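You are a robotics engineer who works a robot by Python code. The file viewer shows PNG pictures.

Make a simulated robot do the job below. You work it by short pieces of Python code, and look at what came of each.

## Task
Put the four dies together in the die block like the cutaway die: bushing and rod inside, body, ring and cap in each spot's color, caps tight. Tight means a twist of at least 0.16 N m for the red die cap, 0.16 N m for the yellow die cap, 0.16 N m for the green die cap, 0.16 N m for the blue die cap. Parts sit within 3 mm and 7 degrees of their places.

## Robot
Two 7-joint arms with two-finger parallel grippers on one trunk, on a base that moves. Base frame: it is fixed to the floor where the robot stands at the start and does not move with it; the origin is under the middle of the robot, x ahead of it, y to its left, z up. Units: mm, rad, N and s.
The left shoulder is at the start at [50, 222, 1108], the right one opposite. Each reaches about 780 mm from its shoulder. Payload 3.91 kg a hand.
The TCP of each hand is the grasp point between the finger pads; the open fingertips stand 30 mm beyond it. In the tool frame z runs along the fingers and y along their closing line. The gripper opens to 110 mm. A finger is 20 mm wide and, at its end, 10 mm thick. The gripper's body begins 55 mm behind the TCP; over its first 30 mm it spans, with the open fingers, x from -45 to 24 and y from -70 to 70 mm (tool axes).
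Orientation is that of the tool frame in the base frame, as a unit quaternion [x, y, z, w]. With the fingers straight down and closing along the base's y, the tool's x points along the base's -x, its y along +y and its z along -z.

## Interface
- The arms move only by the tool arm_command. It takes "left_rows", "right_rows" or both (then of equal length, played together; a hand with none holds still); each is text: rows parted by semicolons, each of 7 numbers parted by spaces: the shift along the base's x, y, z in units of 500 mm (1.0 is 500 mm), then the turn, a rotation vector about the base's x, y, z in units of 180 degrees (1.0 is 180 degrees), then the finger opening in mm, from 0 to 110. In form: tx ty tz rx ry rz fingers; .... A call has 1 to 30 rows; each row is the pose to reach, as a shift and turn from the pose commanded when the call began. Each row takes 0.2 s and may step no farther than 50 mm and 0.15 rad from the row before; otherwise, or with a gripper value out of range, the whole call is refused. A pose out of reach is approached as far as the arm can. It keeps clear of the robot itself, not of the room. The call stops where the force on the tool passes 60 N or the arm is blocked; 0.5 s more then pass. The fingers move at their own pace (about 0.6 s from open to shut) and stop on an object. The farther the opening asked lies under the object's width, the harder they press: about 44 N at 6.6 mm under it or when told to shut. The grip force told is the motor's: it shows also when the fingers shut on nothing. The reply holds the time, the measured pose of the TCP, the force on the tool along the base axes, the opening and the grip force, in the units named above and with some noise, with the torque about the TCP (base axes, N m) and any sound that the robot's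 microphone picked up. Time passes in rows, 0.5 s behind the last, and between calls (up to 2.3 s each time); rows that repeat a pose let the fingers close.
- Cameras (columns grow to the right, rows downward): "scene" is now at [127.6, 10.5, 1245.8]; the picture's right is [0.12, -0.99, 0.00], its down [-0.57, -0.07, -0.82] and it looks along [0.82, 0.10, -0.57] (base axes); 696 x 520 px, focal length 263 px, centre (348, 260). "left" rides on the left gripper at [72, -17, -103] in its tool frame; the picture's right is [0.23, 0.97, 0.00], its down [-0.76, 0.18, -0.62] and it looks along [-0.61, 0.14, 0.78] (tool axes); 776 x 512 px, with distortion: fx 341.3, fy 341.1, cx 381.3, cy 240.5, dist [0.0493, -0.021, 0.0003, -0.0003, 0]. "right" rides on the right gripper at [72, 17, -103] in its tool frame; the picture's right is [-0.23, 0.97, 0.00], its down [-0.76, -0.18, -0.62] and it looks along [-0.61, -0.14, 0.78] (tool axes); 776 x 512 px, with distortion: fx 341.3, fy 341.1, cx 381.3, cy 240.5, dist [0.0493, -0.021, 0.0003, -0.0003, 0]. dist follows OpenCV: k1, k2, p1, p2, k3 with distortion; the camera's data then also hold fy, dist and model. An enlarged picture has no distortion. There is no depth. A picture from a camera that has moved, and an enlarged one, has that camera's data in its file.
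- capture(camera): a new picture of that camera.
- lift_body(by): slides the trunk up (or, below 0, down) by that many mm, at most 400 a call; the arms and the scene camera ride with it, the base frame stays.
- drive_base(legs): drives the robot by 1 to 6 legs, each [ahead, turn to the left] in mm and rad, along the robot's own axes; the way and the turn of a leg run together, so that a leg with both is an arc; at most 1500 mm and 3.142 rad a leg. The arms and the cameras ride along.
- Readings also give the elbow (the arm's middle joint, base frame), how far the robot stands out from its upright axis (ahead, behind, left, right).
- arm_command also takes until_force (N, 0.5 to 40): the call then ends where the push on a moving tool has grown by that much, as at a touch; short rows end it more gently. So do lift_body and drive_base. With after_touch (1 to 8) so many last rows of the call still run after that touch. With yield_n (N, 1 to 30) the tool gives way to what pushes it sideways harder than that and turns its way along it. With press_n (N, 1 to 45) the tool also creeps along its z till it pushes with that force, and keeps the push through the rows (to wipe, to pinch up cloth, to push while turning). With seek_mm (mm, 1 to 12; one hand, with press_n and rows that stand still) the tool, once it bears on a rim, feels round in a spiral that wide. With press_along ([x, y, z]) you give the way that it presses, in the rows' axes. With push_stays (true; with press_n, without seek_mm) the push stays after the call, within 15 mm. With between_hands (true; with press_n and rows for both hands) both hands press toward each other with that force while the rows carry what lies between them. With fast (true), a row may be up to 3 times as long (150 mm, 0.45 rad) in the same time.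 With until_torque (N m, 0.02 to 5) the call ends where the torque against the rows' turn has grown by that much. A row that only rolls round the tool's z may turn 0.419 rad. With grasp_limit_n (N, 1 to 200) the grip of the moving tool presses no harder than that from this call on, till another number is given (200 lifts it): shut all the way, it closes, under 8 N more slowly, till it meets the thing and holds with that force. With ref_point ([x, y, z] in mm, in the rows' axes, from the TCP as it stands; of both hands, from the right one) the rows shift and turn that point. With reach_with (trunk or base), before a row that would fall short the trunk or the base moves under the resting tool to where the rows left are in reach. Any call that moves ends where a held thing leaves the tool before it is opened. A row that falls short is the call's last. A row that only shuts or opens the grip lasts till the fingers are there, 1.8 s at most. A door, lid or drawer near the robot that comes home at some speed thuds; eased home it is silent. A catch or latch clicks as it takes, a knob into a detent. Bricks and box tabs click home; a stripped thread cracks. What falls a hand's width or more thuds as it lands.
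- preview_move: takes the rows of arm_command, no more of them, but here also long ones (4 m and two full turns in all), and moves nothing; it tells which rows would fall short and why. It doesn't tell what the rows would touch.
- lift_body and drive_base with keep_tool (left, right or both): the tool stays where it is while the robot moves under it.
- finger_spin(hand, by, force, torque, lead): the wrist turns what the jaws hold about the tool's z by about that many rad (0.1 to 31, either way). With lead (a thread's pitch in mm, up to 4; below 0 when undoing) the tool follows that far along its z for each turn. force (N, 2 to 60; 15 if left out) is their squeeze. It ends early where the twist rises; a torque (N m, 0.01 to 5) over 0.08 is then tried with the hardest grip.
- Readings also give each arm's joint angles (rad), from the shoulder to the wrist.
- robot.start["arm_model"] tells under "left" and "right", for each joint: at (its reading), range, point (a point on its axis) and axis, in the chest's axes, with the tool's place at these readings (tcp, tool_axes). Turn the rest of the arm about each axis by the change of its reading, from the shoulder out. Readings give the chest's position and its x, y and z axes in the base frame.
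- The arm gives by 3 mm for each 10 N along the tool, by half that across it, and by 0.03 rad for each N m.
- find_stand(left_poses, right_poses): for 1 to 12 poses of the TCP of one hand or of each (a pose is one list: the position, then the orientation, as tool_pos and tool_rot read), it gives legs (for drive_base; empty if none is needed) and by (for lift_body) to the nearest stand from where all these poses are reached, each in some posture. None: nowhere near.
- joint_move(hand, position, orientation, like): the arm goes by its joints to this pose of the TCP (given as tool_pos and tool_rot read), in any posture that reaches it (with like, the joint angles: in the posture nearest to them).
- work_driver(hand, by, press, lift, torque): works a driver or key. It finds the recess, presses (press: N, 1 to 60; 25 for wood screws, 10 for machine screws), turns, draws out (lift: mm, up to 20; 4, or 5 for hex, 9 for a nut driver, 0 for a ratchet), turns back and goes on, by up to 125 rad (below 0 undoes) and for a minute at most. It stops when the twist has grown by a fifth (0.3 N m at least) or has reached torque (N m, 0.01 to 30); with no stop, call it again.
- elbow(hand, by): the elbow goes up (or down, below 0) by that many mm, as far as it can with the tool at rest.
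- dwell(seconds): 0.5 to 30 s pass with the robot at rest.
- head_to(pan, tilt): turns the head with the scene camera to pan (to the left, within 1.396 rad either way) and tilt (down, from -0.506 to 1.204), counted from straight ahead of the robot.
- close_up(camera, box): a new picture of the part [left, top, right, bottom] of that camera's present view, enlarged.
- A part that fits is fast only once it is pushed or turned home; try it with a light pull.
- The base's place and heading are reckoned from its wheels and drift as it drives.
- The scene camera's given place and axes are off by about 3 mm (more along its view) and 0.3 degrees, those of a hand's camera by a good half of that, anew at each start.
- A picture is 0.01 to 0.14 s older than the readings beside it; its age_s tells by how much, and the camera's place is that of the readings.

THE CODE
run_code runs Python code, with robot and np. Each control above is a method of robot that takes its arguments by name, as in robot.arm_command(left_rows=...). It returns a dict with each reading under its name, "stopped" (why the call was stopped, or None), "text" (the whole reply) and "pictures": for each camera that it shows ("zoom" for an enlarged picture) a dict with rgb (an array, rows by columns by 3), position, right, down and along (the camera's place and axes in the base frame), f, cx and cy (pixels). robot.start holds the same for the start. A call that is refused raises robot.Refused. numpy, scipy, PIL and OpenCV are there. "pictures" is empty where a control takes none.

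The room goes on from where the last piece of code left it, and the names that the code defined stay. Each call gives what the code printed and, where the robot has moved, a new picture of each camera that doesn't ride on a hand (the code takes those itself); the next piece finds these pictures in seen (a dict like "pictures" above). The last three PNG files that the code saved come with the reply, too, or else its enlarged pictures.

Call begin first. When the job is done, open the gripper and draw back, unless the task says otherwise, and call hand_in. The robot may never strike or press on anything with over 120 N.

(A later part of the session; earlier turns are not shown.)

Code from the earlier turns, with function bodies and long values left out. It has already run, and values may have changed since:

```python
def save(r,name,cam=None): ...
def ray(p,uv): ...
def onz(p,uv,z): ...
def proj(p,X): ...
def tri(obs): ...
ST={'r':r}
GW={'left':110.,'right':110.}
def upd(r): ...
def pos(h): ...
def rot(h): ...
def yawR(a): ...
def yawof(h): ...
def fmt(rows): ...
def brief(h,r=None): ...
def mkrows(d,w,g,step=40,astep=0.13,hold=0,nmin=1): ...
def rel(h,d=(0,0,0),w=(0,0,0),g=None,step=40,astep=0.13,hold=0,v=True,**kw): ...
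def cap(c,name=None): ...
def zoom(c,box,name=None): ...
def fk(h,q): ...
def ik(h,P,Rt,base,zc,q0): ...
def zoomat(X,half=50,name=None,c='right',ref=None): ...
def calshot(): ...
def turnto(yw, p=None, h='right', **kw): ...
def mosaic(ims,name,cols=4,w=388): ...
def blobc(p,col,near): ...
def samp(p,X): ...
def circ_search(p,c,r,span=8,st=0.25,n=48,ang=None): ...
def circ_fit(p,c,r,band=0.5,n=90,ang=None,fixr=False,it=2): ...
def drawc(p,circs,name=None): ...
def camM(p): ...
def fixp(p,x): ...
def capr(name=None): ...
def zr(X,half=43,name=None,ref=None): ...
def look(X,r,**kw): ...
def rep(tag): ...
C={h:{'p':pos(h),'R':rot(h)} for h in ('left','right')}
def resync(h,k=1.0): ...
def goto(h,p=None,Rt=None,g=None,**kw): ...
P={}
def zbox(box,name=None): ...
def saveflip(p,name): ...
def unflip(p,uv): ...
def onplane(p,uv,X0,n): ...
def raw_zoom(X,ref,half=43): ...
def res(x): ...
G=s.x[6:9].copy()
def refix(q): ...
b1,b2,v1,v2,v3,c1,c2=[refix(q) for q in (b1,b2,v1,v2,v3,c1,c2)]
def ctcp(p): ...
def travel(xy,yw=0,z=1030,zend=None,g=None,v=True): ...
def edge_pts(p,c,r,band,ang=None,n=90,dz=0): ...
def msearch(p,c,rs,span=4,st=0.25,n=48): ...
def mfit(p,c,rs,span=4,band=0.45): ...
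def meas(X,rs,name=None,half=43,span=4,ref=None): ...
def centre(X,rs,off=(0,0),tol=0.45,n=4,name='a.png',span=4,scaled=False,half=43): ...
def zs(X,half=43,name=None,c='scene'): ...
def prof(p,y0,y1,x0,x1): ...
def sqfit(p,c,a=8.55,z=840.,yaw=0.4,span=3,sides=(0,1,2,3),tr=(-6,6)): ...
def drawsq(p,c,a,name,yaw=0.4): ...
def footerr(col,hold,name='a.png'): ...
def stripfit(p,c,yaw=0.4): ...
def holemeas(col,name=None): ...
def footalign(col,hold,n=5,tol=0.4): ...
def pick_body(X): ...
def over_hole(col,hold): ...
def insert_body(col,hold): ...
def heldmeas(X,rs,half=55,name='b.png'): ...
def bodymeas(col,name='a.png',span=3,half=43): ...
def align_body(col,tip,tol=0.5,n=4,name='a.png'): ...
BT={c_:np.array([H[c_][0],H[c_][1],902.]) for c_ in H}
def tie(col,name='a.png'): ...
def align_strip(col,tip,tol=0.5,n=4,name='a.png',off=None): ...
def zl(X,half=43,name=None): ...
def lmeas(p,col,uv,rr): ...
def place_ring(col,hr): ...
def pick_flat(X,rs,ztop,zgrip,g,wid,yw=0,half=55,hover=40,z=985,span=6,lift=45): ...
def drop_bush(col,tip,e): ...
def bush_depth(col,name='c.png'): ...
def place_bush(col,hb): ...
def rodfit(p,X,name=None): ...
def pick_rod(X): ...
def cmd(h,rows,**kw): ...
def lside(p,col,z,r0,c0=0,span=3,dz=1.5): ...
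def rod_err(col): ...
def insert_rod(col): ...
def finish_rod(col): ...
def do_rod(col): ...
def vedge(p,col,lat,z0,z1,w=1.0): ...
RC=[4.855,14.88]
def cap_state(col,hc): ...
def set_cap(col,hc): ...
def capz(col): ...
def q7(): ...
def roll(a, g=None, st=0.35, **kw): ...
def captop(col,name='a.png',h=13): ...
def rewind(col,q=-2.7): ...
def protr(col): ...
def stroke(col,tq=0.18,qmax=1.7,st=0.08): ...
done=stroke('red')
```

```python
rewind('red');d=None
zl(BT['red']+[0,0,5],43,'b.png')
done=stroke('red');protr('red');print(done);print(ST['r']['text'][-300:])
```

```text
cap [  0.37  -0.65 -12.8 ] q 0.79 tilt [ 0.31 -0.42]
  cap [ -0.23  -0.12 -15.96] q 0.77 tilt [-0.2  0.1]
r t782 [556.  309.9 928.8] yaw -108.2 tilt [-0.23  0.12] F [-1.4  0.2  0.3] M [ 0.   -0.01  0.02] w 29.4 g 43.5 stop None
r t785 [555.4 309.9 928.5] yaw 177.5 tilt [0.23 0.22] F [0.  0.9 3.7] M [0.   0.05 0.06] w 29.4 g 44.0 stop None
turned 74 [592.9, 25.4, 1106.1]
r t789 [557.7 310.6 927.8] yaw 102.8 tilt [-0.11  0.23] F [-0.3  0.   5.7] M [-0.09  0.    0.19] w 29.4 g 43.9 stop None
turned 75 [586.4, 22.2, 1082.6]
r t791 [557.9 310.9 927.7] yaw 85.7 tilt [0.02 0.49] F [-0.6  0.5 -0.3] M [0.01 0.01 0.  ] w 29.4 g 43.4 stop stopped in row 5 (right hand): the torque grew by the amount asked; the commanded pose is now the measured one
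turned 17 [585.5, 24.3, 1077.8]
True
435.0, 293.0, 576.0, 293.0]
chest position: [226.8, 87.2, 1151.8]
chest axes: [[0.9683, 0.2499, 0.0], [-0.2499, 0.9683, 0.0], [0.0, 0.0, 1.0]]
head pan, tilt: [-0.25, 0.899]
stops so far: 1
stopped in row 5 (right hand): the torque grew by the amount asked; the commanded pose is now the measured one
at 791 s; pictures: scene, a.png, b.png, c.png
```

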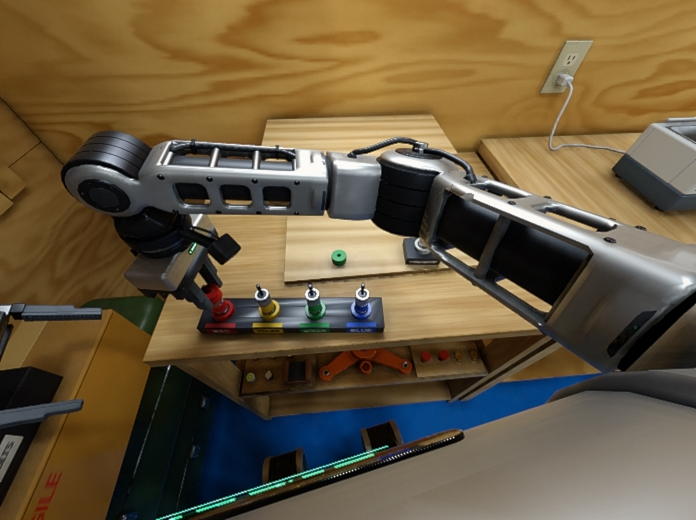

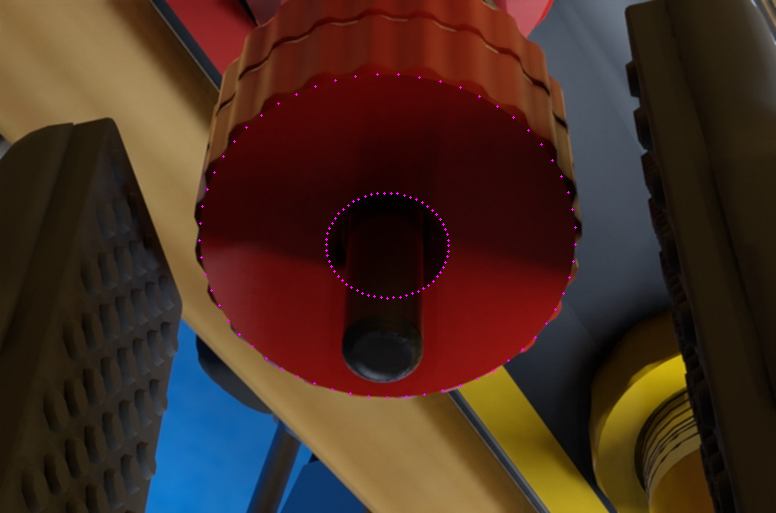

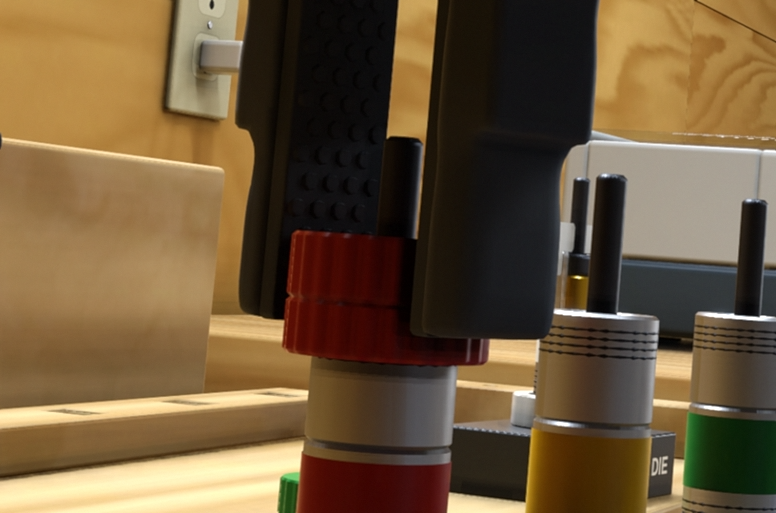

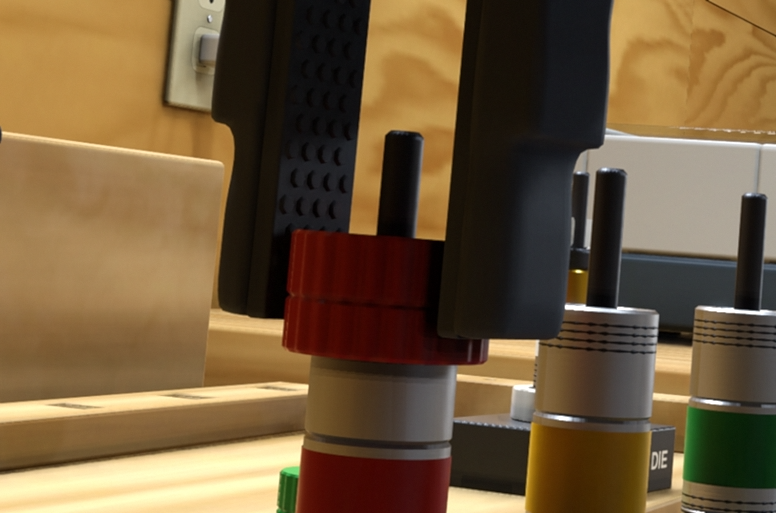

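```python
BASEK=set(['stopped','text','time','pictures','trunk travel left (down, up)','robot x, y, heading','stands out','chest position','chest axes','head pan, tilt','stops so far'])
print([k for k in ST['r'] if k not in BASEK and not k.startswith(('left_','right_'))])
_cmd0=cmd
def cmd(h,rows,**kw):
    r=_cmd0(h,rows,**kw)
    ex={k:r[k] for k in r if k not in BASEK and not k.startswith(('left_','right_')) and 'joints allow' not in k}
    if ex: print('EXTRA',ex)
    return r
def verify(lim=0.2,n=12,stp=1.0):
    y0=yawof('right');out=[]
    for i in range(n):
        r=cmd('right',[((0,0,0),(0,0,-np.radians(stp)),0)]*4)
        mz=r['right_moment'][2];out.append((round((y0-yawof('right')+180)%360-180,1),mz))
        if mz>=lim: break
    ms=[upd(robot.dwell(seconds=0.6))['right_moment'][2] for _ in range(2)]
    print('twist',[(float(a),b) for a,b in out],'held',ms)
    return np.mean(ms)
verify()
```

```text
["right joints allow a turn about the tool's z of", 'stopped in row 5 (right hand)']
twist [(0.9, 0.13), (1.1, 0.46)] held [0.49, 0.48]
at 794 s; pictures: scene
```

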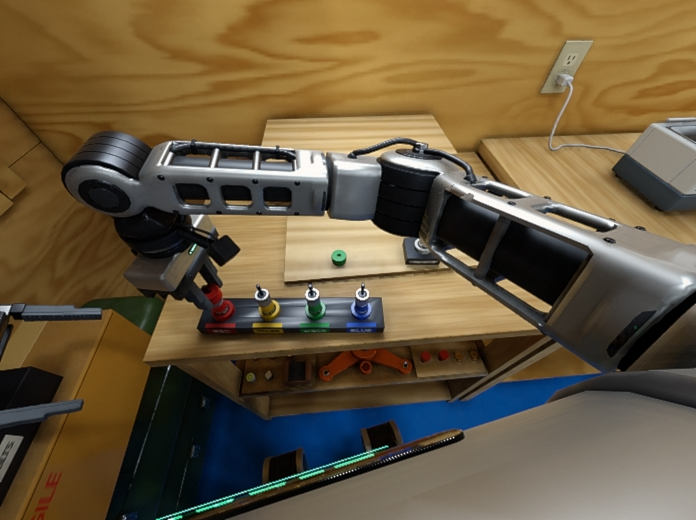

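```python
print(ST['r']['text'][-200:])
def cmd(h,rows,**kw):
    r=_cmd0(h,rows,**kw)
    ex={k:r[k] for k in r if k not in BASEK and not k.startswith(('left_','right_','stopped in')) and 'joints allow' not in k}
    if ex: print('EXTRA',ex)
    return r
def yaw_unwrapped():
    # q7 is about 1.7 at yaw 0 over the block
    y=yawof('right');guess=np.degrees(1.7-q7());return y+360*round((guess-y)/360)
def letgo(back=1.0):
    cmd('right',[((0,0,0),(0,0,np.radians(back)),0)]*2);brief('right')
    rel('right',g=44,v=False);rel('right',g=44,hold=1,v=False);resync('right')
    rel('right',(0,0,35),step=8,v=False);rel('right',(0,0,50),v=False)
    y=yaw_unwrapped()
    while abs(y)>120: y-=np.sign(y)*110;goto('right',None,yawR(y),v=False)
    goto('right',None,yawR(0),hold=1)
letgo(1.0)
zl([558,230,890],55,'b.png')
P['cap_y']=onz(v3,(456,61),851);P['cap_b']=onz(v3,(483,131),851);print(P['cap_y'],P['cap_b'],ST['r']['right_elbow'])
```

```text
]
stands out: [435.0, 293.0, 576.0, 293.0]
chest position: [226.9, 87.2, 1151.9]
chest axes: [[0.9683, 0.25, 0.0], [-0.25, 0.9683, 0.0], [0.0, 0.0, 1.0]]
head pan, tilt: [-0.25, 0.899]
stops so far: 1
r t794 [557.8 310.8 927.7] yaw 84.7 tilt [0.02 0.49] F [-0.7 -1.6  0.4] M [0.02 0.03 0.2 ] w 29.4 g 43.8 stop None
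r t800 [ 557.6  310.2 1013.6] yaw -0.2 tilt [-0.34  0.12] F [-0.1  0.4  0.5] M [0.   0.02 0.02] w 44.2 g 0.1 stop None
[ 749.44 -163.52  851.  ] [ 802.89 -147.13  851.  ] [592.7, 27.9, 1159.5]
at 800 s; pictures: scene, b.png
```

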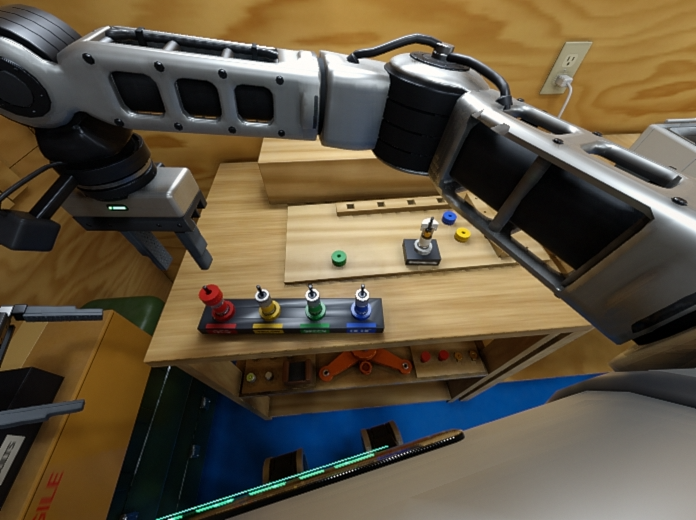

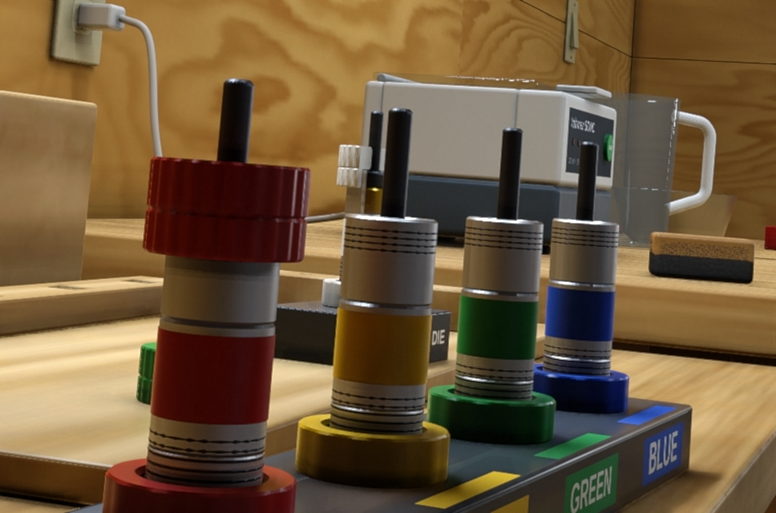

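```python
def start_cap(col,d):
    assert 13.5<d[2]<16.2,d
    r=cmd('right',[((0,0,0),(0,0,0),0)]*4,press_n=6)
    rows=[((0,0,0),(0,0,-np.radians(40)*i/8),0) for i in range(1,9)]
    r=cmd('right',rows,press_n=6,until_torque=0.2);brief('right');print(ST['r']['right_elbow'],q7())
    zl(BT[col]+[0,0,5],43,'c.png')
travel((640,-60),0,z=1013)
hc_=pick_flat(P['cap_y'][:2],RC,850.9,14.0,46,29.5,yw=0,half=50,hover=35,z=1013,span=5,lift=125)
travel((630,-90),0,z=1015);travel(BT['yellow'],0,z=1015,zend=1015,v=False)
d=set_cap('yellow',hc_);start_cap('yellow',d)
```

```text
c [ 749.16 -160.92  850.9 ] k 0.9897 q 0.98 err [0.83 0.25] dz -65.8 tilt [ 0.14 -0.23]
  c [ 750.93 -161.59  850.9 ] k 0.9986 q 0.91 err [0.67 0.39] dz -36.0 tilt [ 0.1  -0.23]
  c [ 748.65 -161.51  850.9 ] k 0.9881 q 0.91 err [-0.36  0.38] dz -36.0 tilt [ 0.13 -0.24]
r t809 [ 750.4 -161.6  866.3] yaw -0.0 tilt [ 0.11 -0.23] F [-0.6  0.2 -0.1] M [ 0.01  0.01 -0.02] w 46.3 g 0.1 stop None
before grip [ -0.29  -0.01 -15.76] q 0.95
r t810 [ 750.4 -161.5  866.2] yaw -0.2 tilt [-0.   -0.34] F [0.  0.2 0.9] M [ 0.02 -0.01  0.01] w 30.1 g 44.3 stop None
r t812 [ 752.6 -161.7 1006.1] yaw -0.2 tilt [ 0.11 -0.34] F [-0.3  0.1 -0.5] M [ 0.02 -0.04 -0.02] w 30.1 g 44.4 stop None
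hold [ 0.41 -0.02 15.53] q 0.89
  tie yellow [ 0.19 -0.1  61.24] q 0.83 w 25.22
  err [  1.49   0.28 -88.31] w 25.21 tilt [-0.12  0.14]
  err [ -0.37  -0.54 -28.01] w 25.18 tilt [ 0.31 -0.03]
  err [ -0.23   0.23 -28.18] w 25.25 tilt [ 0.39 -0.1 ]
r t822 [557.8 228.9 942.8] yaw 0.1 tilt [ 0.34 -0.11] F [-0.4 -0.4 -1. ] M [ 0.06  0.   -0.02] w 30.1 g 43.9 stop None
  cap top rel body top [ 0.1  -0.61 25.2 ] tilt [ 0.36 -0.18]
r t826 [558.9 230.  932.6] yaw 0.1 tilt [ 0.34 -0.11] F [-0.2 -0.3  0.3] M [-0.02  0.03 -0.02] w 30.1 g 44.6 stop stopped in row 14 (right hand): the force on the tool changed by as much as was asked; the commanded pose now lies on the row's line, as far along as the tool got
  cap top rel body top [-0.29 -0.39 14.86] tilt [ 0.19 -0.04]
r t829 [559.1 230.1 932.4] yaw -39.7 tilt [-0.16 -0.43] F [-2.5 -0.9  5.8] M [-0.05  0.09  0.01] w 30.1 g 44.2 stop None
[618.6, -51.4, 1102.4] 2.536
at 829 s; pictures: scene, a.png, b.png, c.png
```

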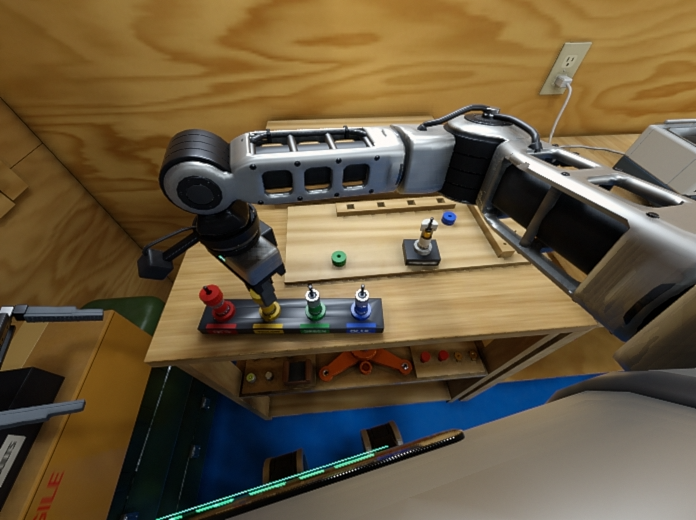

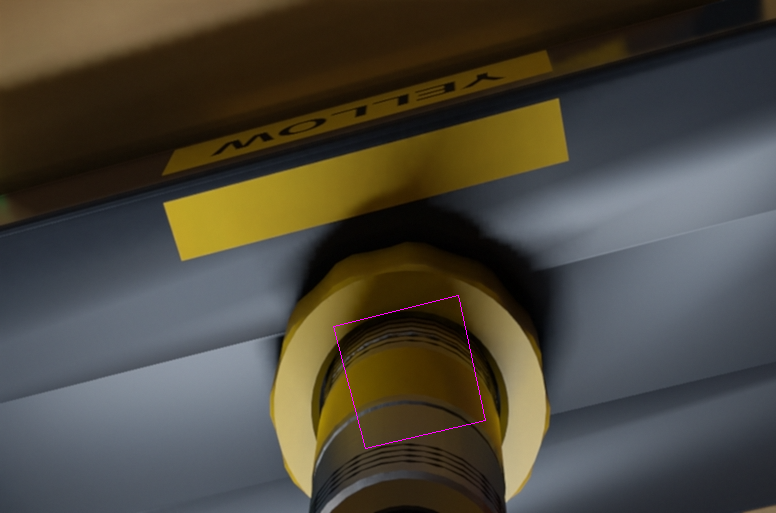

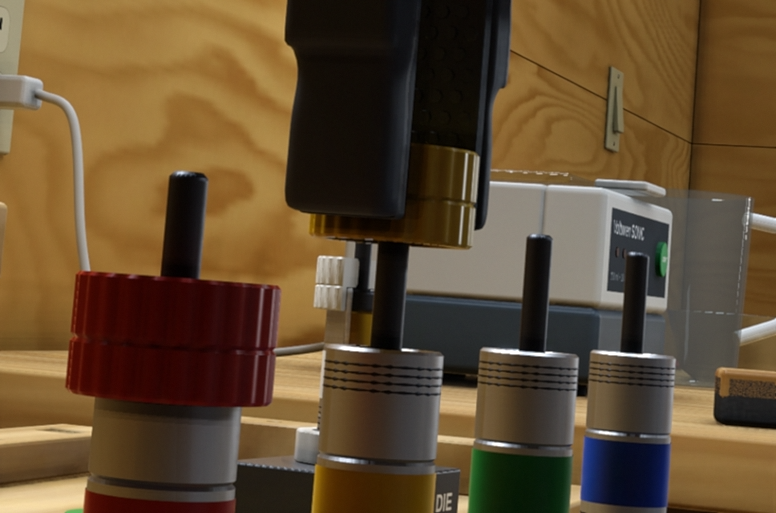

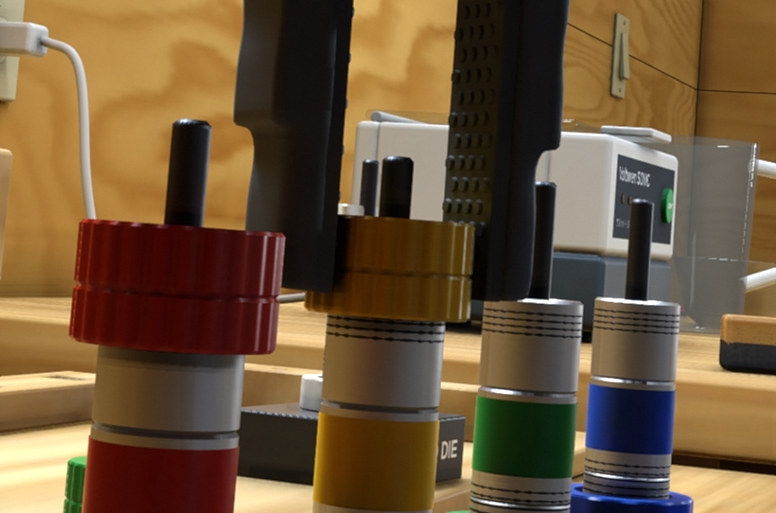

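```python
def stroke(col,tot=0.25,qmax=1.9,st=0.08):
    turned=0
    for k in range(5):
        a=min(1.6,qmax-q7())
        if a<0.25 or ST['r']['right_elbow'][2]<1045: return False,turned
        mz=max(0,ST['r']['right_moment'][2]) if k else 0
        if mz>=tot-0.02: return True,turned
        q0=yawof('right');r=roll(a,st=st,press_n=5,until_torque=round(max(0.06,tot-mz),3));t=(q0-yawof('right')+20)%360-20;turned+=t
        print('   turned %.0f'%t,'z',pos('right')[2],'F',r['right_ft_force'],'M',r['right_moment'],'elbow z',r['right_elbow'][2],r['stopped'])
        if r['stopped']: return True,turned
    return ST['r']['right_moment'][2]>=tot-0.02,turned
def screw(col,tot0=40):
    T=tot0
    for i in range(6):
        rewind(col);done,t=stroke(col);T+=t;print('total',round(T))
        if done: break
    zl(BT[col]+[0,0,5],43,'c.png');return done
def verify(lim=0.22,n=25,stp=0.35):
    y0=yawof('right');out=[]
    for i in range(n):
        mz=ST['r']['right_moment'][2]
        if mz>=lim: break
        r=cmd('right',[((0,0,0),(0,0,-np.radians(stp)),0)]*3)
        out.append((round((y0-yawof('right')+180)%360-180,1),r['right_moment'][2]))
    ms=[upd(robot.dwell(seconds=0.6))['right_moment'][2] for _ in range(3)]
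    print('twist',[(float(a),b) for a,b in out],'held',ms)
    return np.mean(ms)
done=screw('yellow')
if done: verify()
```

```text
cap [ -1.62  -0.09 -12.99] q 0.77 tilt [ 0.06 -0.38]
  cap [  0.43  -0.06 -15.33] q 0.79 tilt [ 0.17 -0.28]
r t841 [556.9 229.3 932.6] yaw -99.8 tilt [0.09 0.07] F [0.4 0.1 0.4] M [-0.02  0.05  0.01] w 29.4 g 44.3 stop None
   turned 92 z 932.1 F [0.8, 1.4, 6.5] M [0.15, -0.14, 0.03] elbow z 1121.4 None
   turned 92 z 931.0 F [1.9, 0.1, 4.7] M [-0.05, -0.23, 0.02] elbow z 1098.3 None
   turned 80 z 930.9 F [0.5, -0.6, 4.7] M [-0.13, -0.08, 0.02] elbow z 1070.5 None
total 303
  cap [  0.09   0.27 -13.21] q 0.79 tilt [ 0.8  -0.02]
  cap [ -0.23   0.32 -15.14] q 0.79 tilt [ 0.3  -0.11]
r t864 [557.1 231.8 930.1] yaw -101.3 tilt [ 0.32 -0.03] F [0.  1.4 0. ] M [-0.02 -0.03  0.  ] w 29.7 g 44.0 stop None
   turned 92 z 929.7 F [0.3, -0.2, 3.5] M [-0.07, 0.08, 0.04] elbow z 1108.1 None
   turned 92 z 929.9 F [-1.7, -0.5, 4.0] M [0.03, 0.16, 0.0] elbow z 1072.6 None
   turned 80 z 929.9 F [0.3, 0.6, 6.4] M [0.14, 0.0, 0.03] elbow z 1040.1 None
total 566
  cap [ -0.47  -0.28 -12.52] q 0.73 tilt [-0.51 -0.04]
  cap [  0.73  -0.22 -15.75] q 0.78 tilt [-0.02  0.04]
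  cap [ -0.21  -0.31 -15.66] q 0.78 tilt [ 0.04 -0.02]
r t889 [557.7 230.6 930.1] yaw -103.6 tilt [0. 0.] F [-0.4 -0.4  0.9] M [-0.01 -0.01 -0.01] w 29.8 g 43.8 stop None
   turned 92 z 929.7 F [-0.7, -0.7, 6.1] M [-0.14, 0.02, 0.04] elbow z 1105.8 None
   turned 92 z 928.9 F [-1.3, -1.2, 4.0] M [-0.04, 0.18, 0.04] elbow z 1071.2 None
   turned 77 z 928.5 F [-1.5, 0.8, 6.4] M [0.0, 0.08, 0.03] elbow z 1040.2 None
total 827
  cap [ -0.29  -0.32 -13.21] q 0.76 tilt [-0.53 -0.72]
  cap [  0.04   0.94 -15.43] q 0.80 tilt [-0.01 -0.19]
  cap [ -0.12  -0.02 -15.44] q 0.79 tilt [ 0.04 -0.27]
r t913 [556.9 229.1 928.3] yaw -104.0 tilt [ 0.05 -0.25] F [ 0.5 -0.3 -0.1] M [ 0.02 -0.02  0.03] w 29.7 g 43.5 stop None
   turned 92 z 927.9 F [-1.2, -0.5, 4.1] M [-0.07, 0.07, 0.06] elbow z 1102.4 None
   turned 92 z 928.3 F [-0.4, -0.1, 3.5] M [-0.07, 0.14, 0.04] elbow z 1071.0 None
   turned 64 z 927.3 F [1.1, -0.3, 1.1] M [0.03, 0.03, -0.02] elbow z 1040.6 stopped in row 15 (right hand): the torque grew by the amount asked; the commanded pose is now the measured one
total 1074
twist [(0.0, -0.02), (0.7, 0.03), (1.0, 0.02), (1.0, 0.02), (1.5, 0.13), (1.6, 0.2), (2.1, 0.29)] held [0.24, 0.28, 0.25]
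at 932 s; pictures: scene, a.png, c.png
```

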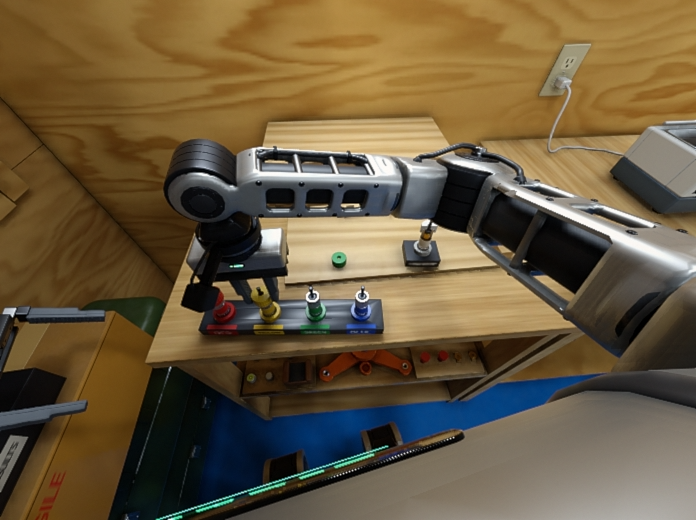

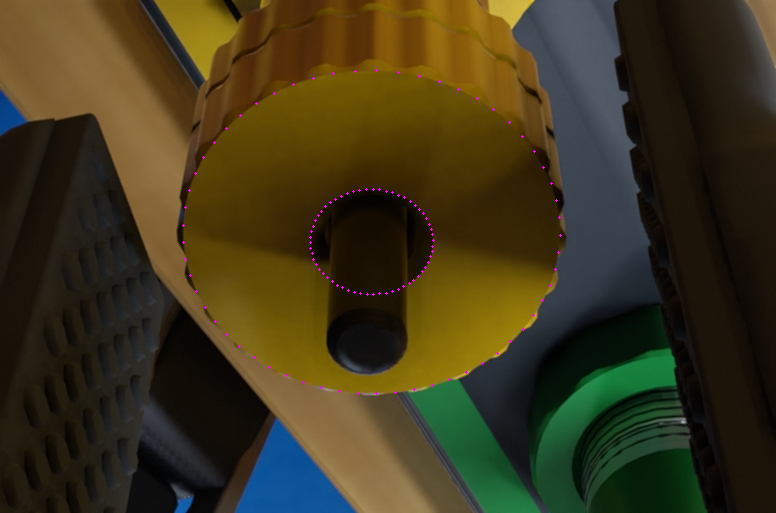

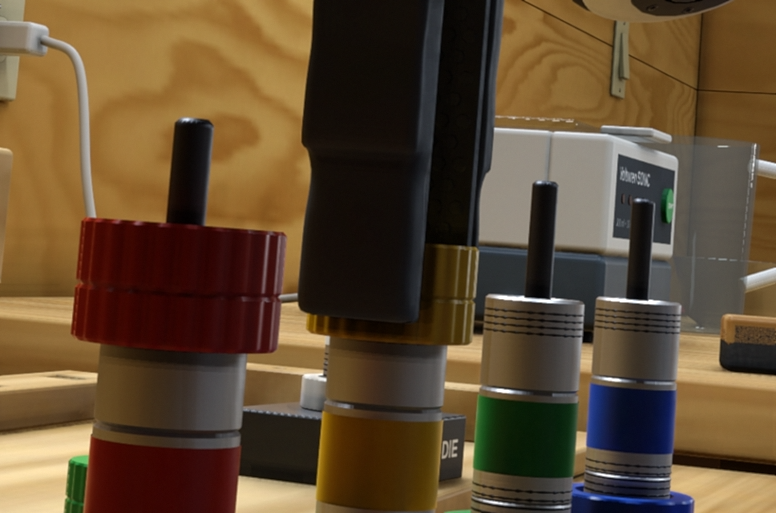

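```python
letgo(0.7)
hc_=pick_flat(G[:2],RC,850.9,14.0,46,29.5,yw=0,half=50,hover=35,z=1010,span=5,lift=100)
travel(BT['green'],0,z=1015,zend=1015,v=False)
d=set_cap('green',hc_);start_cap('green',d)
```

```text
r t933 [557.7 231.1 927.3] yaw 6.7 tilt [0.11 0.01] F [ 0.1  0.3 -0.4] M [ 0.   -0.04  0.06] w 29.7 g 44.0 stop None
r t937 [ 557.8  230.  1012.9] yaw -0.1 tilt [0.11 0.11] F [0.6 0.  0.3] M [0.   0.01 0.01] w 43.5 g 0.1 stop None
  c [682.5  111.46 850.9 ] k 0.9908 q 0.96 err [0.49 0.78] dz -65.8 tilt [ 0.34 -0.02]
  c [682.06 111.5  850.9 ] k 0.9992 q 0.93 err [0.39 0.03] dz -36.4 tilt [ 0.31 -0.19]
r t943 [681.7 112.9 865.7] yaw -0.1 tilt [ 0.23 -0.  ] F [ 0.6 -0.3  0.8] M [0.03 0.   0.01] w 45.2 g 0.1 stop None
before grip [ -0.17  -0.76 -15.62] q 0.94
r t944 [681.7 112.6 865.8] yaw -0.1 tilt [ 0.23 -0.  ] F [-0.3  1.1  0.1] M [0.02 0.02 0.04] w 29.6 g 43.9 stop None
r t946 [681.8 111.4 982.5] yaw -0.0 tilt [0.11 0.  ] F [ 0.  -0.4 -1.2] M [ 0.02  0.   -0.03] w 29.6 g 43.1 stop None
hold [ 0.31  0.   15.66] q 0.88
  tie green [-0.15 -0.02 61.39] q 0.83 w 25.07
  err [  0.66  -1.06 -87.17] w 25.07 tilt [ 0.03 -0.07]
  err [ -1.22   0.64 -29.05] w 25.21 tilt [-0.07  0.01]
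  err [  0.17   0.07 -28.84] w 25.28 tilt [-0.06 -0.05]
r t954 [558.1 148.9 942.3] yaw -0.1 tilt [-0.11 -0.11] F [0.2 0.3 0.1] M [-0.07  0.03  0.02] w 29.6 g 43.9 stop None
  cap top rel body top [-0.29 -0.53 24.71] tilt [-0.09 -0.1 ]
r t958 [558.6 150.7 932.5] yaw -0.1 tilt [-0.11 -0.11] F [-0.5  0.1  0.7] M [-0.01 -0.01 -0.02] w 29.6 g 44.1 stop stopped in row 14 (right hand): the force on the tool changed by as much as was asked; the commanded pose now lies on the row's line, as far along as the tool got
  cap top rel body top [-0.29  0.46 14.68] tilt [ 0.05 -0.08]
r t961 [558.4 150.3 932.3] yaw -39.9 tilt [ 0.07 -0.15] F [-1.8 -0.5  8.3] M [-0.1  0.1  0. ] w 29.6 g 44.1 stop None
[622.6, -129.9, 1097.4] 2.557
at 961 s; pictures: scene, a.png, b.png, c.png
```

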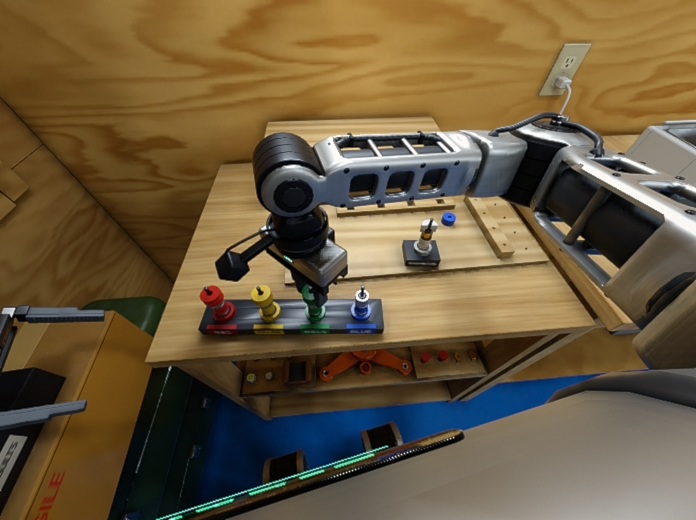

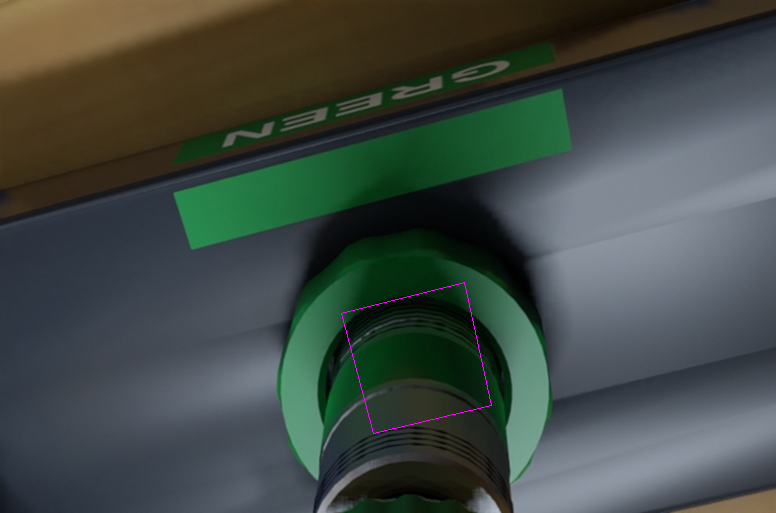

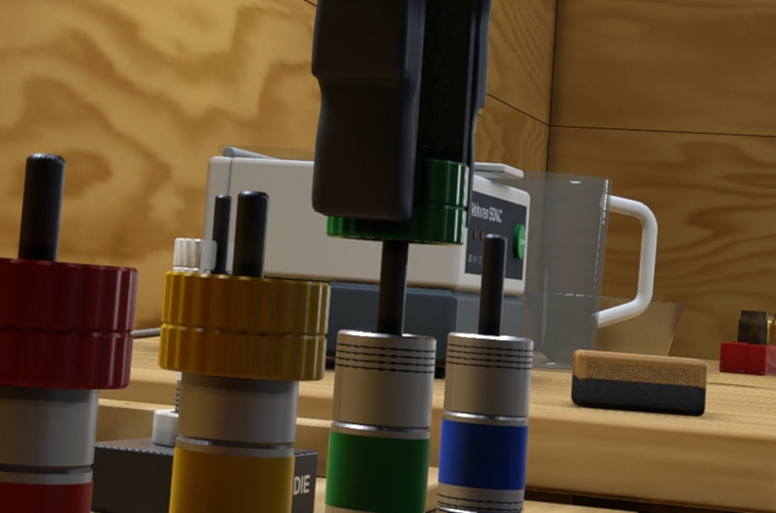

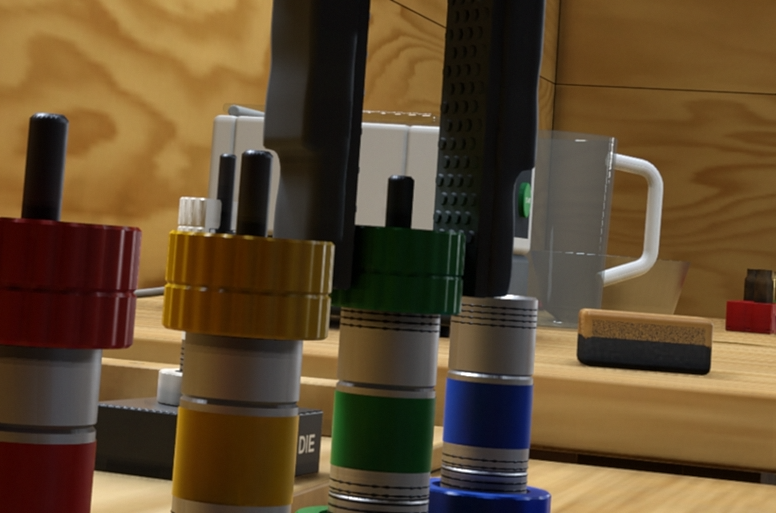

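```python
done=screw('green')
if done: verify()
```

```text
cap [ -0.59   0.53 -13.25] q 0.81 tilt [ 0.14 -0.03]
  cap [ -0.58  -0.44 -15.3 ] q 0.79 tilt [ 0.18 -0.09]
  cap [  0.47   0.49 -15.36] q 0.81 tilt [0.13 0.1 ]
r t974 [557.8 148.8 932.4] yaw -98.3 tilt [-0.01 -0.16] F [ 0.4 -0.2 -0.6] M [0.05 0.   0.01] w 29.9 g 43.7 stop None
   turned 92 z 931.9 F [-0.5, 0.0, 5.8] M [0.14, -0.01, 0.04] elbow z 1122.9 None
   turned 92 z 931.3 F [1.3, -0.1, 4.1] M [-0.07, -0.16, 0.01] elbow z 1097.9 None
   turned 80 z 929.2 F [0.9, -1.8, 4.2] M [-0.28, -0.14, 0.04] elbow z 1073.6 None
total 304
  cap [  0.27  -0.22 -13.09] q 0.81 tilt [ 0.78 -0.15]
  cap [  0.25  -0.12 -15.33] q 0.80 tilt [ 0.31 -0.16]
r t998 [558.5 150.7 929.6] yaw -99.1 tilt [ 0.24 -0.1 ] F [0.  0.3 0.6] M [-0.01  0.01  0.02] w 29.3 g 44.3 stop None
   turned 91 z 929.3 F [0.8, 1.6, 3.1] M [0.16, -0.08, 0.02] elbow z 1111.1 None
   turned 92 z 929.1 F [0.4, 1.5, 4.4] M [0.12, -0.05, 0.01] elbow z 1085.1 None
   turned 80 z 928.8 F [0.2, 0.3, 4.2] M [0.05, -0.18, 0.03] elbow z 1056.0 None
total 567
  cap [  0.01   0.11 -12.62] q 0.81 tilt [0.29 0.95]
  cap [ -0.02   0.12 -16.27] q 0.79 tilt [-0.23  0.32]
r t1022 [557.3 149.5 931. ] yaw -100.7 tilt [-0.37  0.44] F [-0.4  0.1  0. ] M [-0.02 -0.02  0.02] w 29.7 g 44.0 stop None
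   turned 91 z 930.6 F [-1.3, 0.5, 4.5] M [0.07, 0.11, 0.04] elbow z 1109.7 None
   turned 92 z 929.3 F [-0.6, -0.6, 8.0] M [-0.1, 0.05, 0.04] elbow z 1079.3 None
   turned 79 z 929.0 F [0.9, -1.7, 4.9] M [-0.16, 0.08, 0.01] elbow z 1045.5 None
total 829
  cap [  0.05   0.01 -13.99] q 0.83 tilt [ 0.14 -0.78]
  cap [  0.2    0.17 -15.78] q 0.80 tilt [ 0.16 -0.24]
r t1046 [558.1 150.3 930.2] yaw -100.7 tilt [-0.09 -0.07] F [0.5 0.1 0.6] M [0.01 0.02 0.01] w 30.1 g 43.9 stop None
   turned 92 z 929.8 F [0.1, 1.3, 4.7] M [0.05, 0.03, 0.02] elbow z 1109.3 None
   turned 92 z 928.3 F [1.6, -0.4, 4.0] M [-0.09, -0.2, 0.04] elbow z 1079.0 None
   turned 60 z 929.0 F [-0.3, -0.9, -0.5] M [-0.03, 0.0, -0.02] elbow z 1060.1 stopped in row 15 (right hand): the torque grew by the amount asked; the commanded pose is now the measured one
total 1073
twist [(0.3, 0.03), (0.3, 0.08), (0.6, 0.1), (0.7, 0.24)] held [0.2, 0.2, 0.19]
at 1063 s; pictures: scene, a.png, c.png
```

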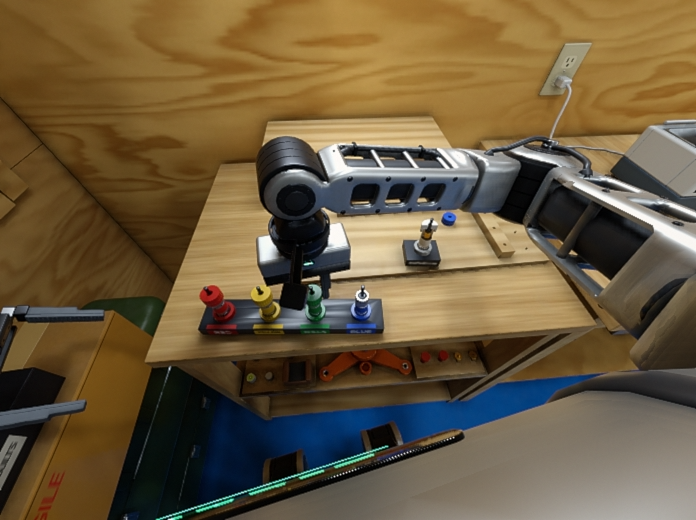

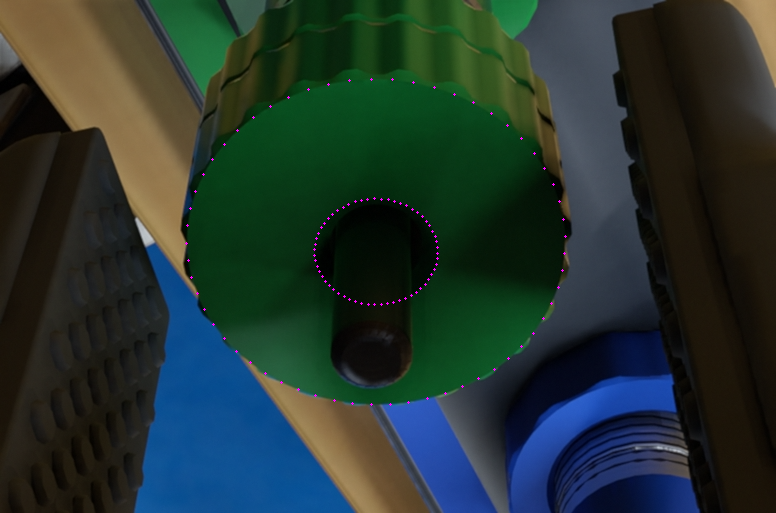

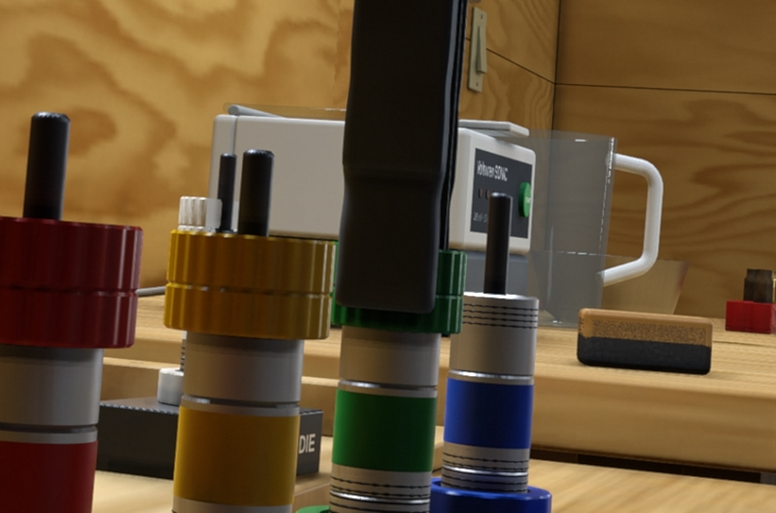

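```python
verify(lim=0.26,n=6)
letgo(0.7)
travel((640,-60),0,z=1013)
hc_=pick_flat(P['cap_b'][:2]+[1,2],RC,850.9,14.0,46,29.5,yw=0,half=50,hover=35,z=1013,span=5,lift=125)
travel((630,-90),0,z=1015);travel(BT['blue'],0,z=1015,zend=1015,v=False)
d=set_cap('blue',hc_);start_cap('blue',d)
```

```text
twist [(0.7, 0.26)] held [0.25, 0.23, 0.27]
r t1066 [558.5 149.5 929. ] yaw 14.7 tilt [0.17 0.48] F [-0.2  0.7 -0.1] M [-0.02  0.    0.06] w 30.1 g 44.1 stop None
r t1070 [ 558.3  148.7 1014.7] yaw -0.1 tilt [-0.23  0.46] F [ 0.   0.3 -0.7] M [0.01 0.02 0.  ] w 43.8 g 0.1 stop None
  c [ 804.71 -144.75  850.9 ] k 0.9975 q 0.88 err [ 1.59 -0.25] dz -65.3 tilt [0.18 0.17]
  c [ 805.08 -144.56  850.9 ] k 0.9995 q 0.86 err [-0.01 -0.07] dz -65.4 tilt [0.16 0.24]
  c [ 804.23 -145.13  850.9 ] k 0.9916 q 0.88 err [-0.36  0.08] dz -35.5 tilt [0.17 0.18]
r t1078 [ 807.  -144.6  865.5] yaw 0.2 tilt [0.23 0.34] F [ 0.5 -0.6  0.1] M [-0.02 -0.01  0.  ] w 45.8 g 0.2 stop None
before grip [ -0.17  -0.5  -16.2 ] q 0.92
r t1079 [ 805.6 -144.5  866.2] yaw 0.2 tilt [0.11 0.  ] F [ 0.3 -0.2 -0.1] M [ 0.01  0.03 -0.01] w 29.3 g 44.5 stop None
r t1082 [ 806.4 -145.5 1005.3] yaw 0.2 tilt [ 0.   -0.11] F [0.1 0.5 0. ] M [0.02 0.03 0.  ] w 29.3 g 43.8 stop None
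hold [ 0.1   0.   15.97] q 0.84
  tie blue [ 0.03 -0.03 61.22] q 0.82 w 25.16
  err [  0.35  -0.66 -88.19] w 25.16 tilt [ 0.11 -0.18]
  err [  0.36  -0.53 -27.83] w 25.09 tilt [0.11 0.23]
  err [  0.38  -0.37 -28.24] w 25.07 tilt [0.08 0.24]
r t1091 [562.   68.9 941.6] yaw -0.2 tilt [-0.11  0.23] F [ 0.7 -0.1 -0.2] M [ 0.02 -0.03  0.01] w 29.3 g 44.0 stop None
  cap top rel body top [ 0.83 -0.38 23.82] tilt [-0.14  0.29]
r t1094 [560.7  69.4 934.2] yaw -0.2 tilt [0.   0.23] F [-1.6  0.6 -0.5] M [-0.02  0.03  0.  ] w 29.3 g 44.0 stop stopped in row 13 (right hand): the force on the tool changed by as much as was asked; the commanded pose now lies on the row's line, as far along as the tool got
  cap top rel body top [ 0.29 -0.1  14.71] tilt [-0.01  0.11]
r t1097 [560.7  69.2 934. ] yaw -40.0 tilt [-0.28  0.23] F [-1.7 -0.4  5.6] M [-0.11  0.1   0.06] w 29.3 g 43.8 stop None
[607.8, -213.6, 1094.5] 2.492
at 1097 s; pictures: scene, a.png, b.png, c.png
```

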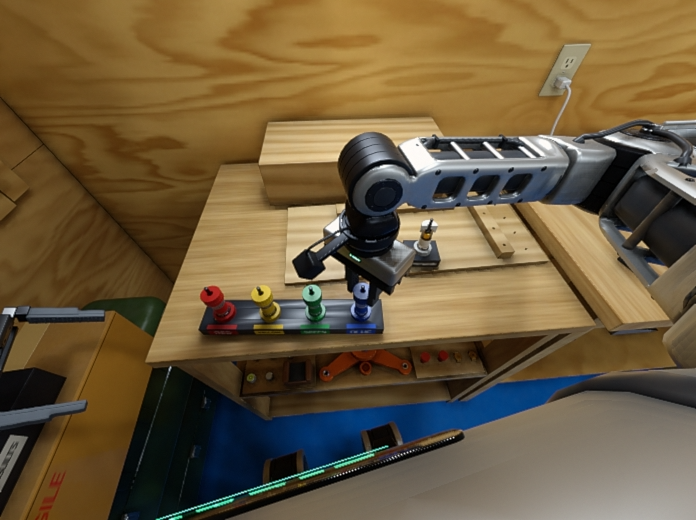

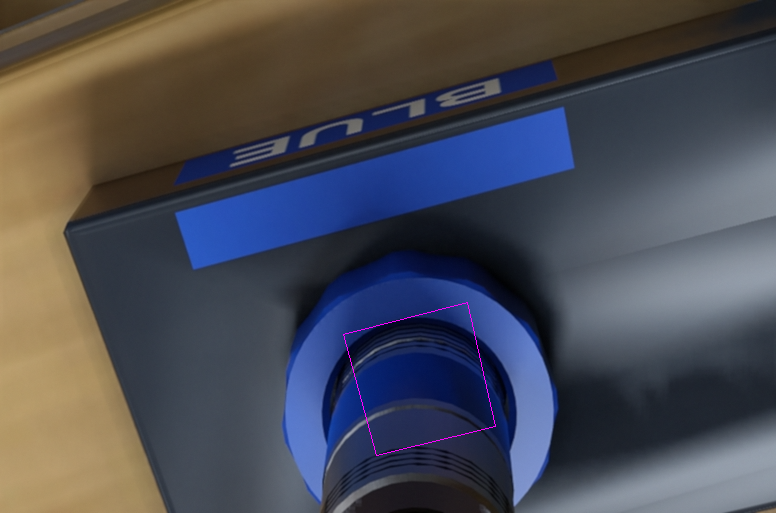

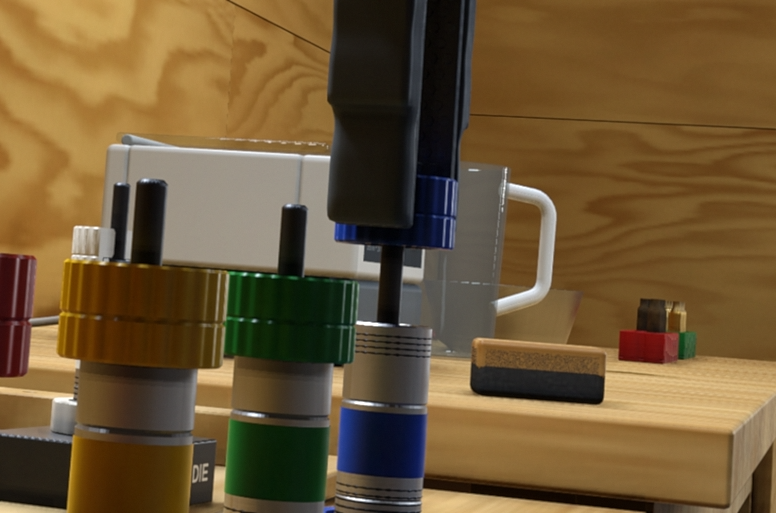

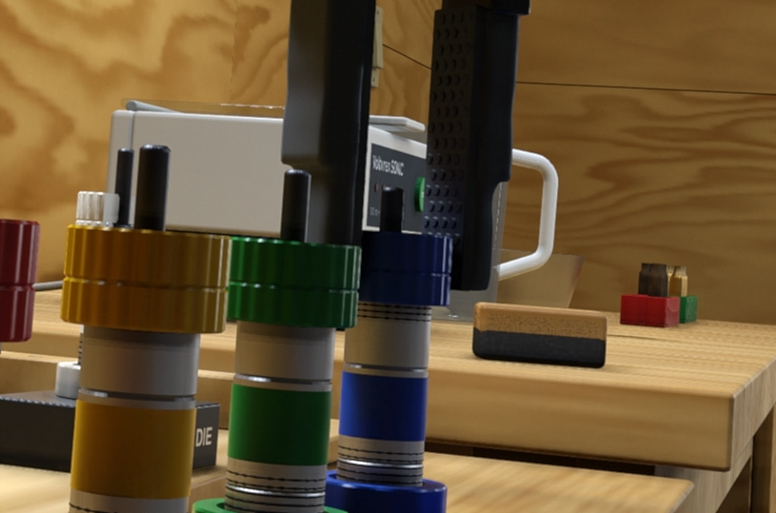

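```python
done=screw('blue')
if done: verify(lim=0.25)
```

```text
cap [ -1.98   0.04 -14.13] q 0.86 tilt [0.51 0.41]
  cap [  0.66  -0.06 -15.15] q 0.87 tilt [-0.06 -0.14]
  cap [  0.48  -0.07 -15.07] q 0.85 tilt [-0.05 -0.13]
r t1110 [559.4  69.8 932.2] yaw -102.2 tilt [ 0.14 -0.18] F [ 0.4 -0.7  0.2] M [ 0.01 -0.04  0.03] w 29.5 g 44.2 stop None
   turned 92 z 931.9 F [0.7, 0.4, 4.8] M [-0.04, -0.04, 0.02] elbow z 1120.4 None
   turned 92 z 930.9 F [-0.1, 0.3, 6.9] M [0.02, 0.02, 0.03] elbow z 1097.7 None
   turned 80 z 930.1 F [1.1, -0.8, 4.4] M [-0.24, -0.14, 0.02] elbow z 1075.8 None
total 303
  cap [ -0.14   0.11 -13.21] q 0.84 tilt [1.09 0.53]
  cap [ -0.06  -0.04 -15.45] q 0.84 tilt [ 0.29 -0.06]
r t1134 [559.7  70.2 931.1] yaw -103.1 tilt [ 0.23 -0.11] F [-0.9 -0.8  0.3] M [-0.01  0.01  0.02] w 29.6 g 44.7 stop None
   turned 92 z 930.4 F [-0.1, 0.3, 4.5] M [0.16, 0.08, 0.05] elbow z 1110.2 None
   turned 92 z 930.0 F [0.3, 1.0, 3.1] M [0.17, 0.06, 0.03] elbow z 1086.2 None
   turned 80 z 929.2 F [-0.9, 0.4, 4.3] M [0.03, 0.05, 0.03] elbow z 1063.4 None
total 566
  cap [ -0.33   0.55 -13.06] q 0.83 tilt [-0.02  0.11]
  cap [ -0.14  -0.47 -15.59] q 0.83 tilt [0.03 0.16]
r t1157 [558.5  71.8 930.7] yaw -103.8 tilt [0.02 0.16] F [-0.3  0.3  1.1] M [-0.01  0.02  0.03] w 30.0 g 44.2 stop None
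   turned 92 z 930.3 F [0.3, 0.1, 5.4] M [-0.06, 0.05, 0.06] elbow z 1105.1 None
   turned 92 z 929.5 F [-0.2, -0.2, 4.4] M [-0.06, 0.15, 0.03] elbow z 1079.6 None
   turned 79 z 929.2 F [-0.2, -0.5, 3.9] M [0.02, -0.01, -0.01] elbow z 1047.5 None
total 828
  cap [ -0.07  -0.86 -13.23] q 0.85 tilt [-0.49 -0.29]
  cap [  0.3   0.7 -15.9] q 0.83 tilt [ 0.11 -0.2 ]
  cap [  0.26  -0.35 -14.85] q 0.84 tilt [ 0.12 -0.33]
r t1182 [558.7  70.3 927.7] yaw -104.5 tilt [0.02 0.16] F [ 0.9  0.2 -0.4] M [0.   0.01 0.  ] w 29.4 g 44.2 stop None
   turned 92 z 927.3 F [0.5, -0.1, 5.4] M [-0.03, -0.07, 0.0] elbow z 1100.3 None
   turned 91 z 928.4 F [0.2, -0.7, 4.9] M [-0.09, 0.08, 0.02] elbow z 1072.1 None
   turned 64 z 928.1 F [-0.2, 0.1, 0.0] M [0.05, 0.02, 0.03] elbow z 1051.6 stopped in row 16 (right hand): the torque grew by the amount asked; the commanded pose is now the measured one
total 1076
twist [(0.5, -0.02), (0.5, 0.0), (0.6, 0.11), (0.8, 0.23), (1.3, 0.25)] held [0.28, 0.26, 0.21]
at 1200 s; pictures: scene, a.png, c.png
```

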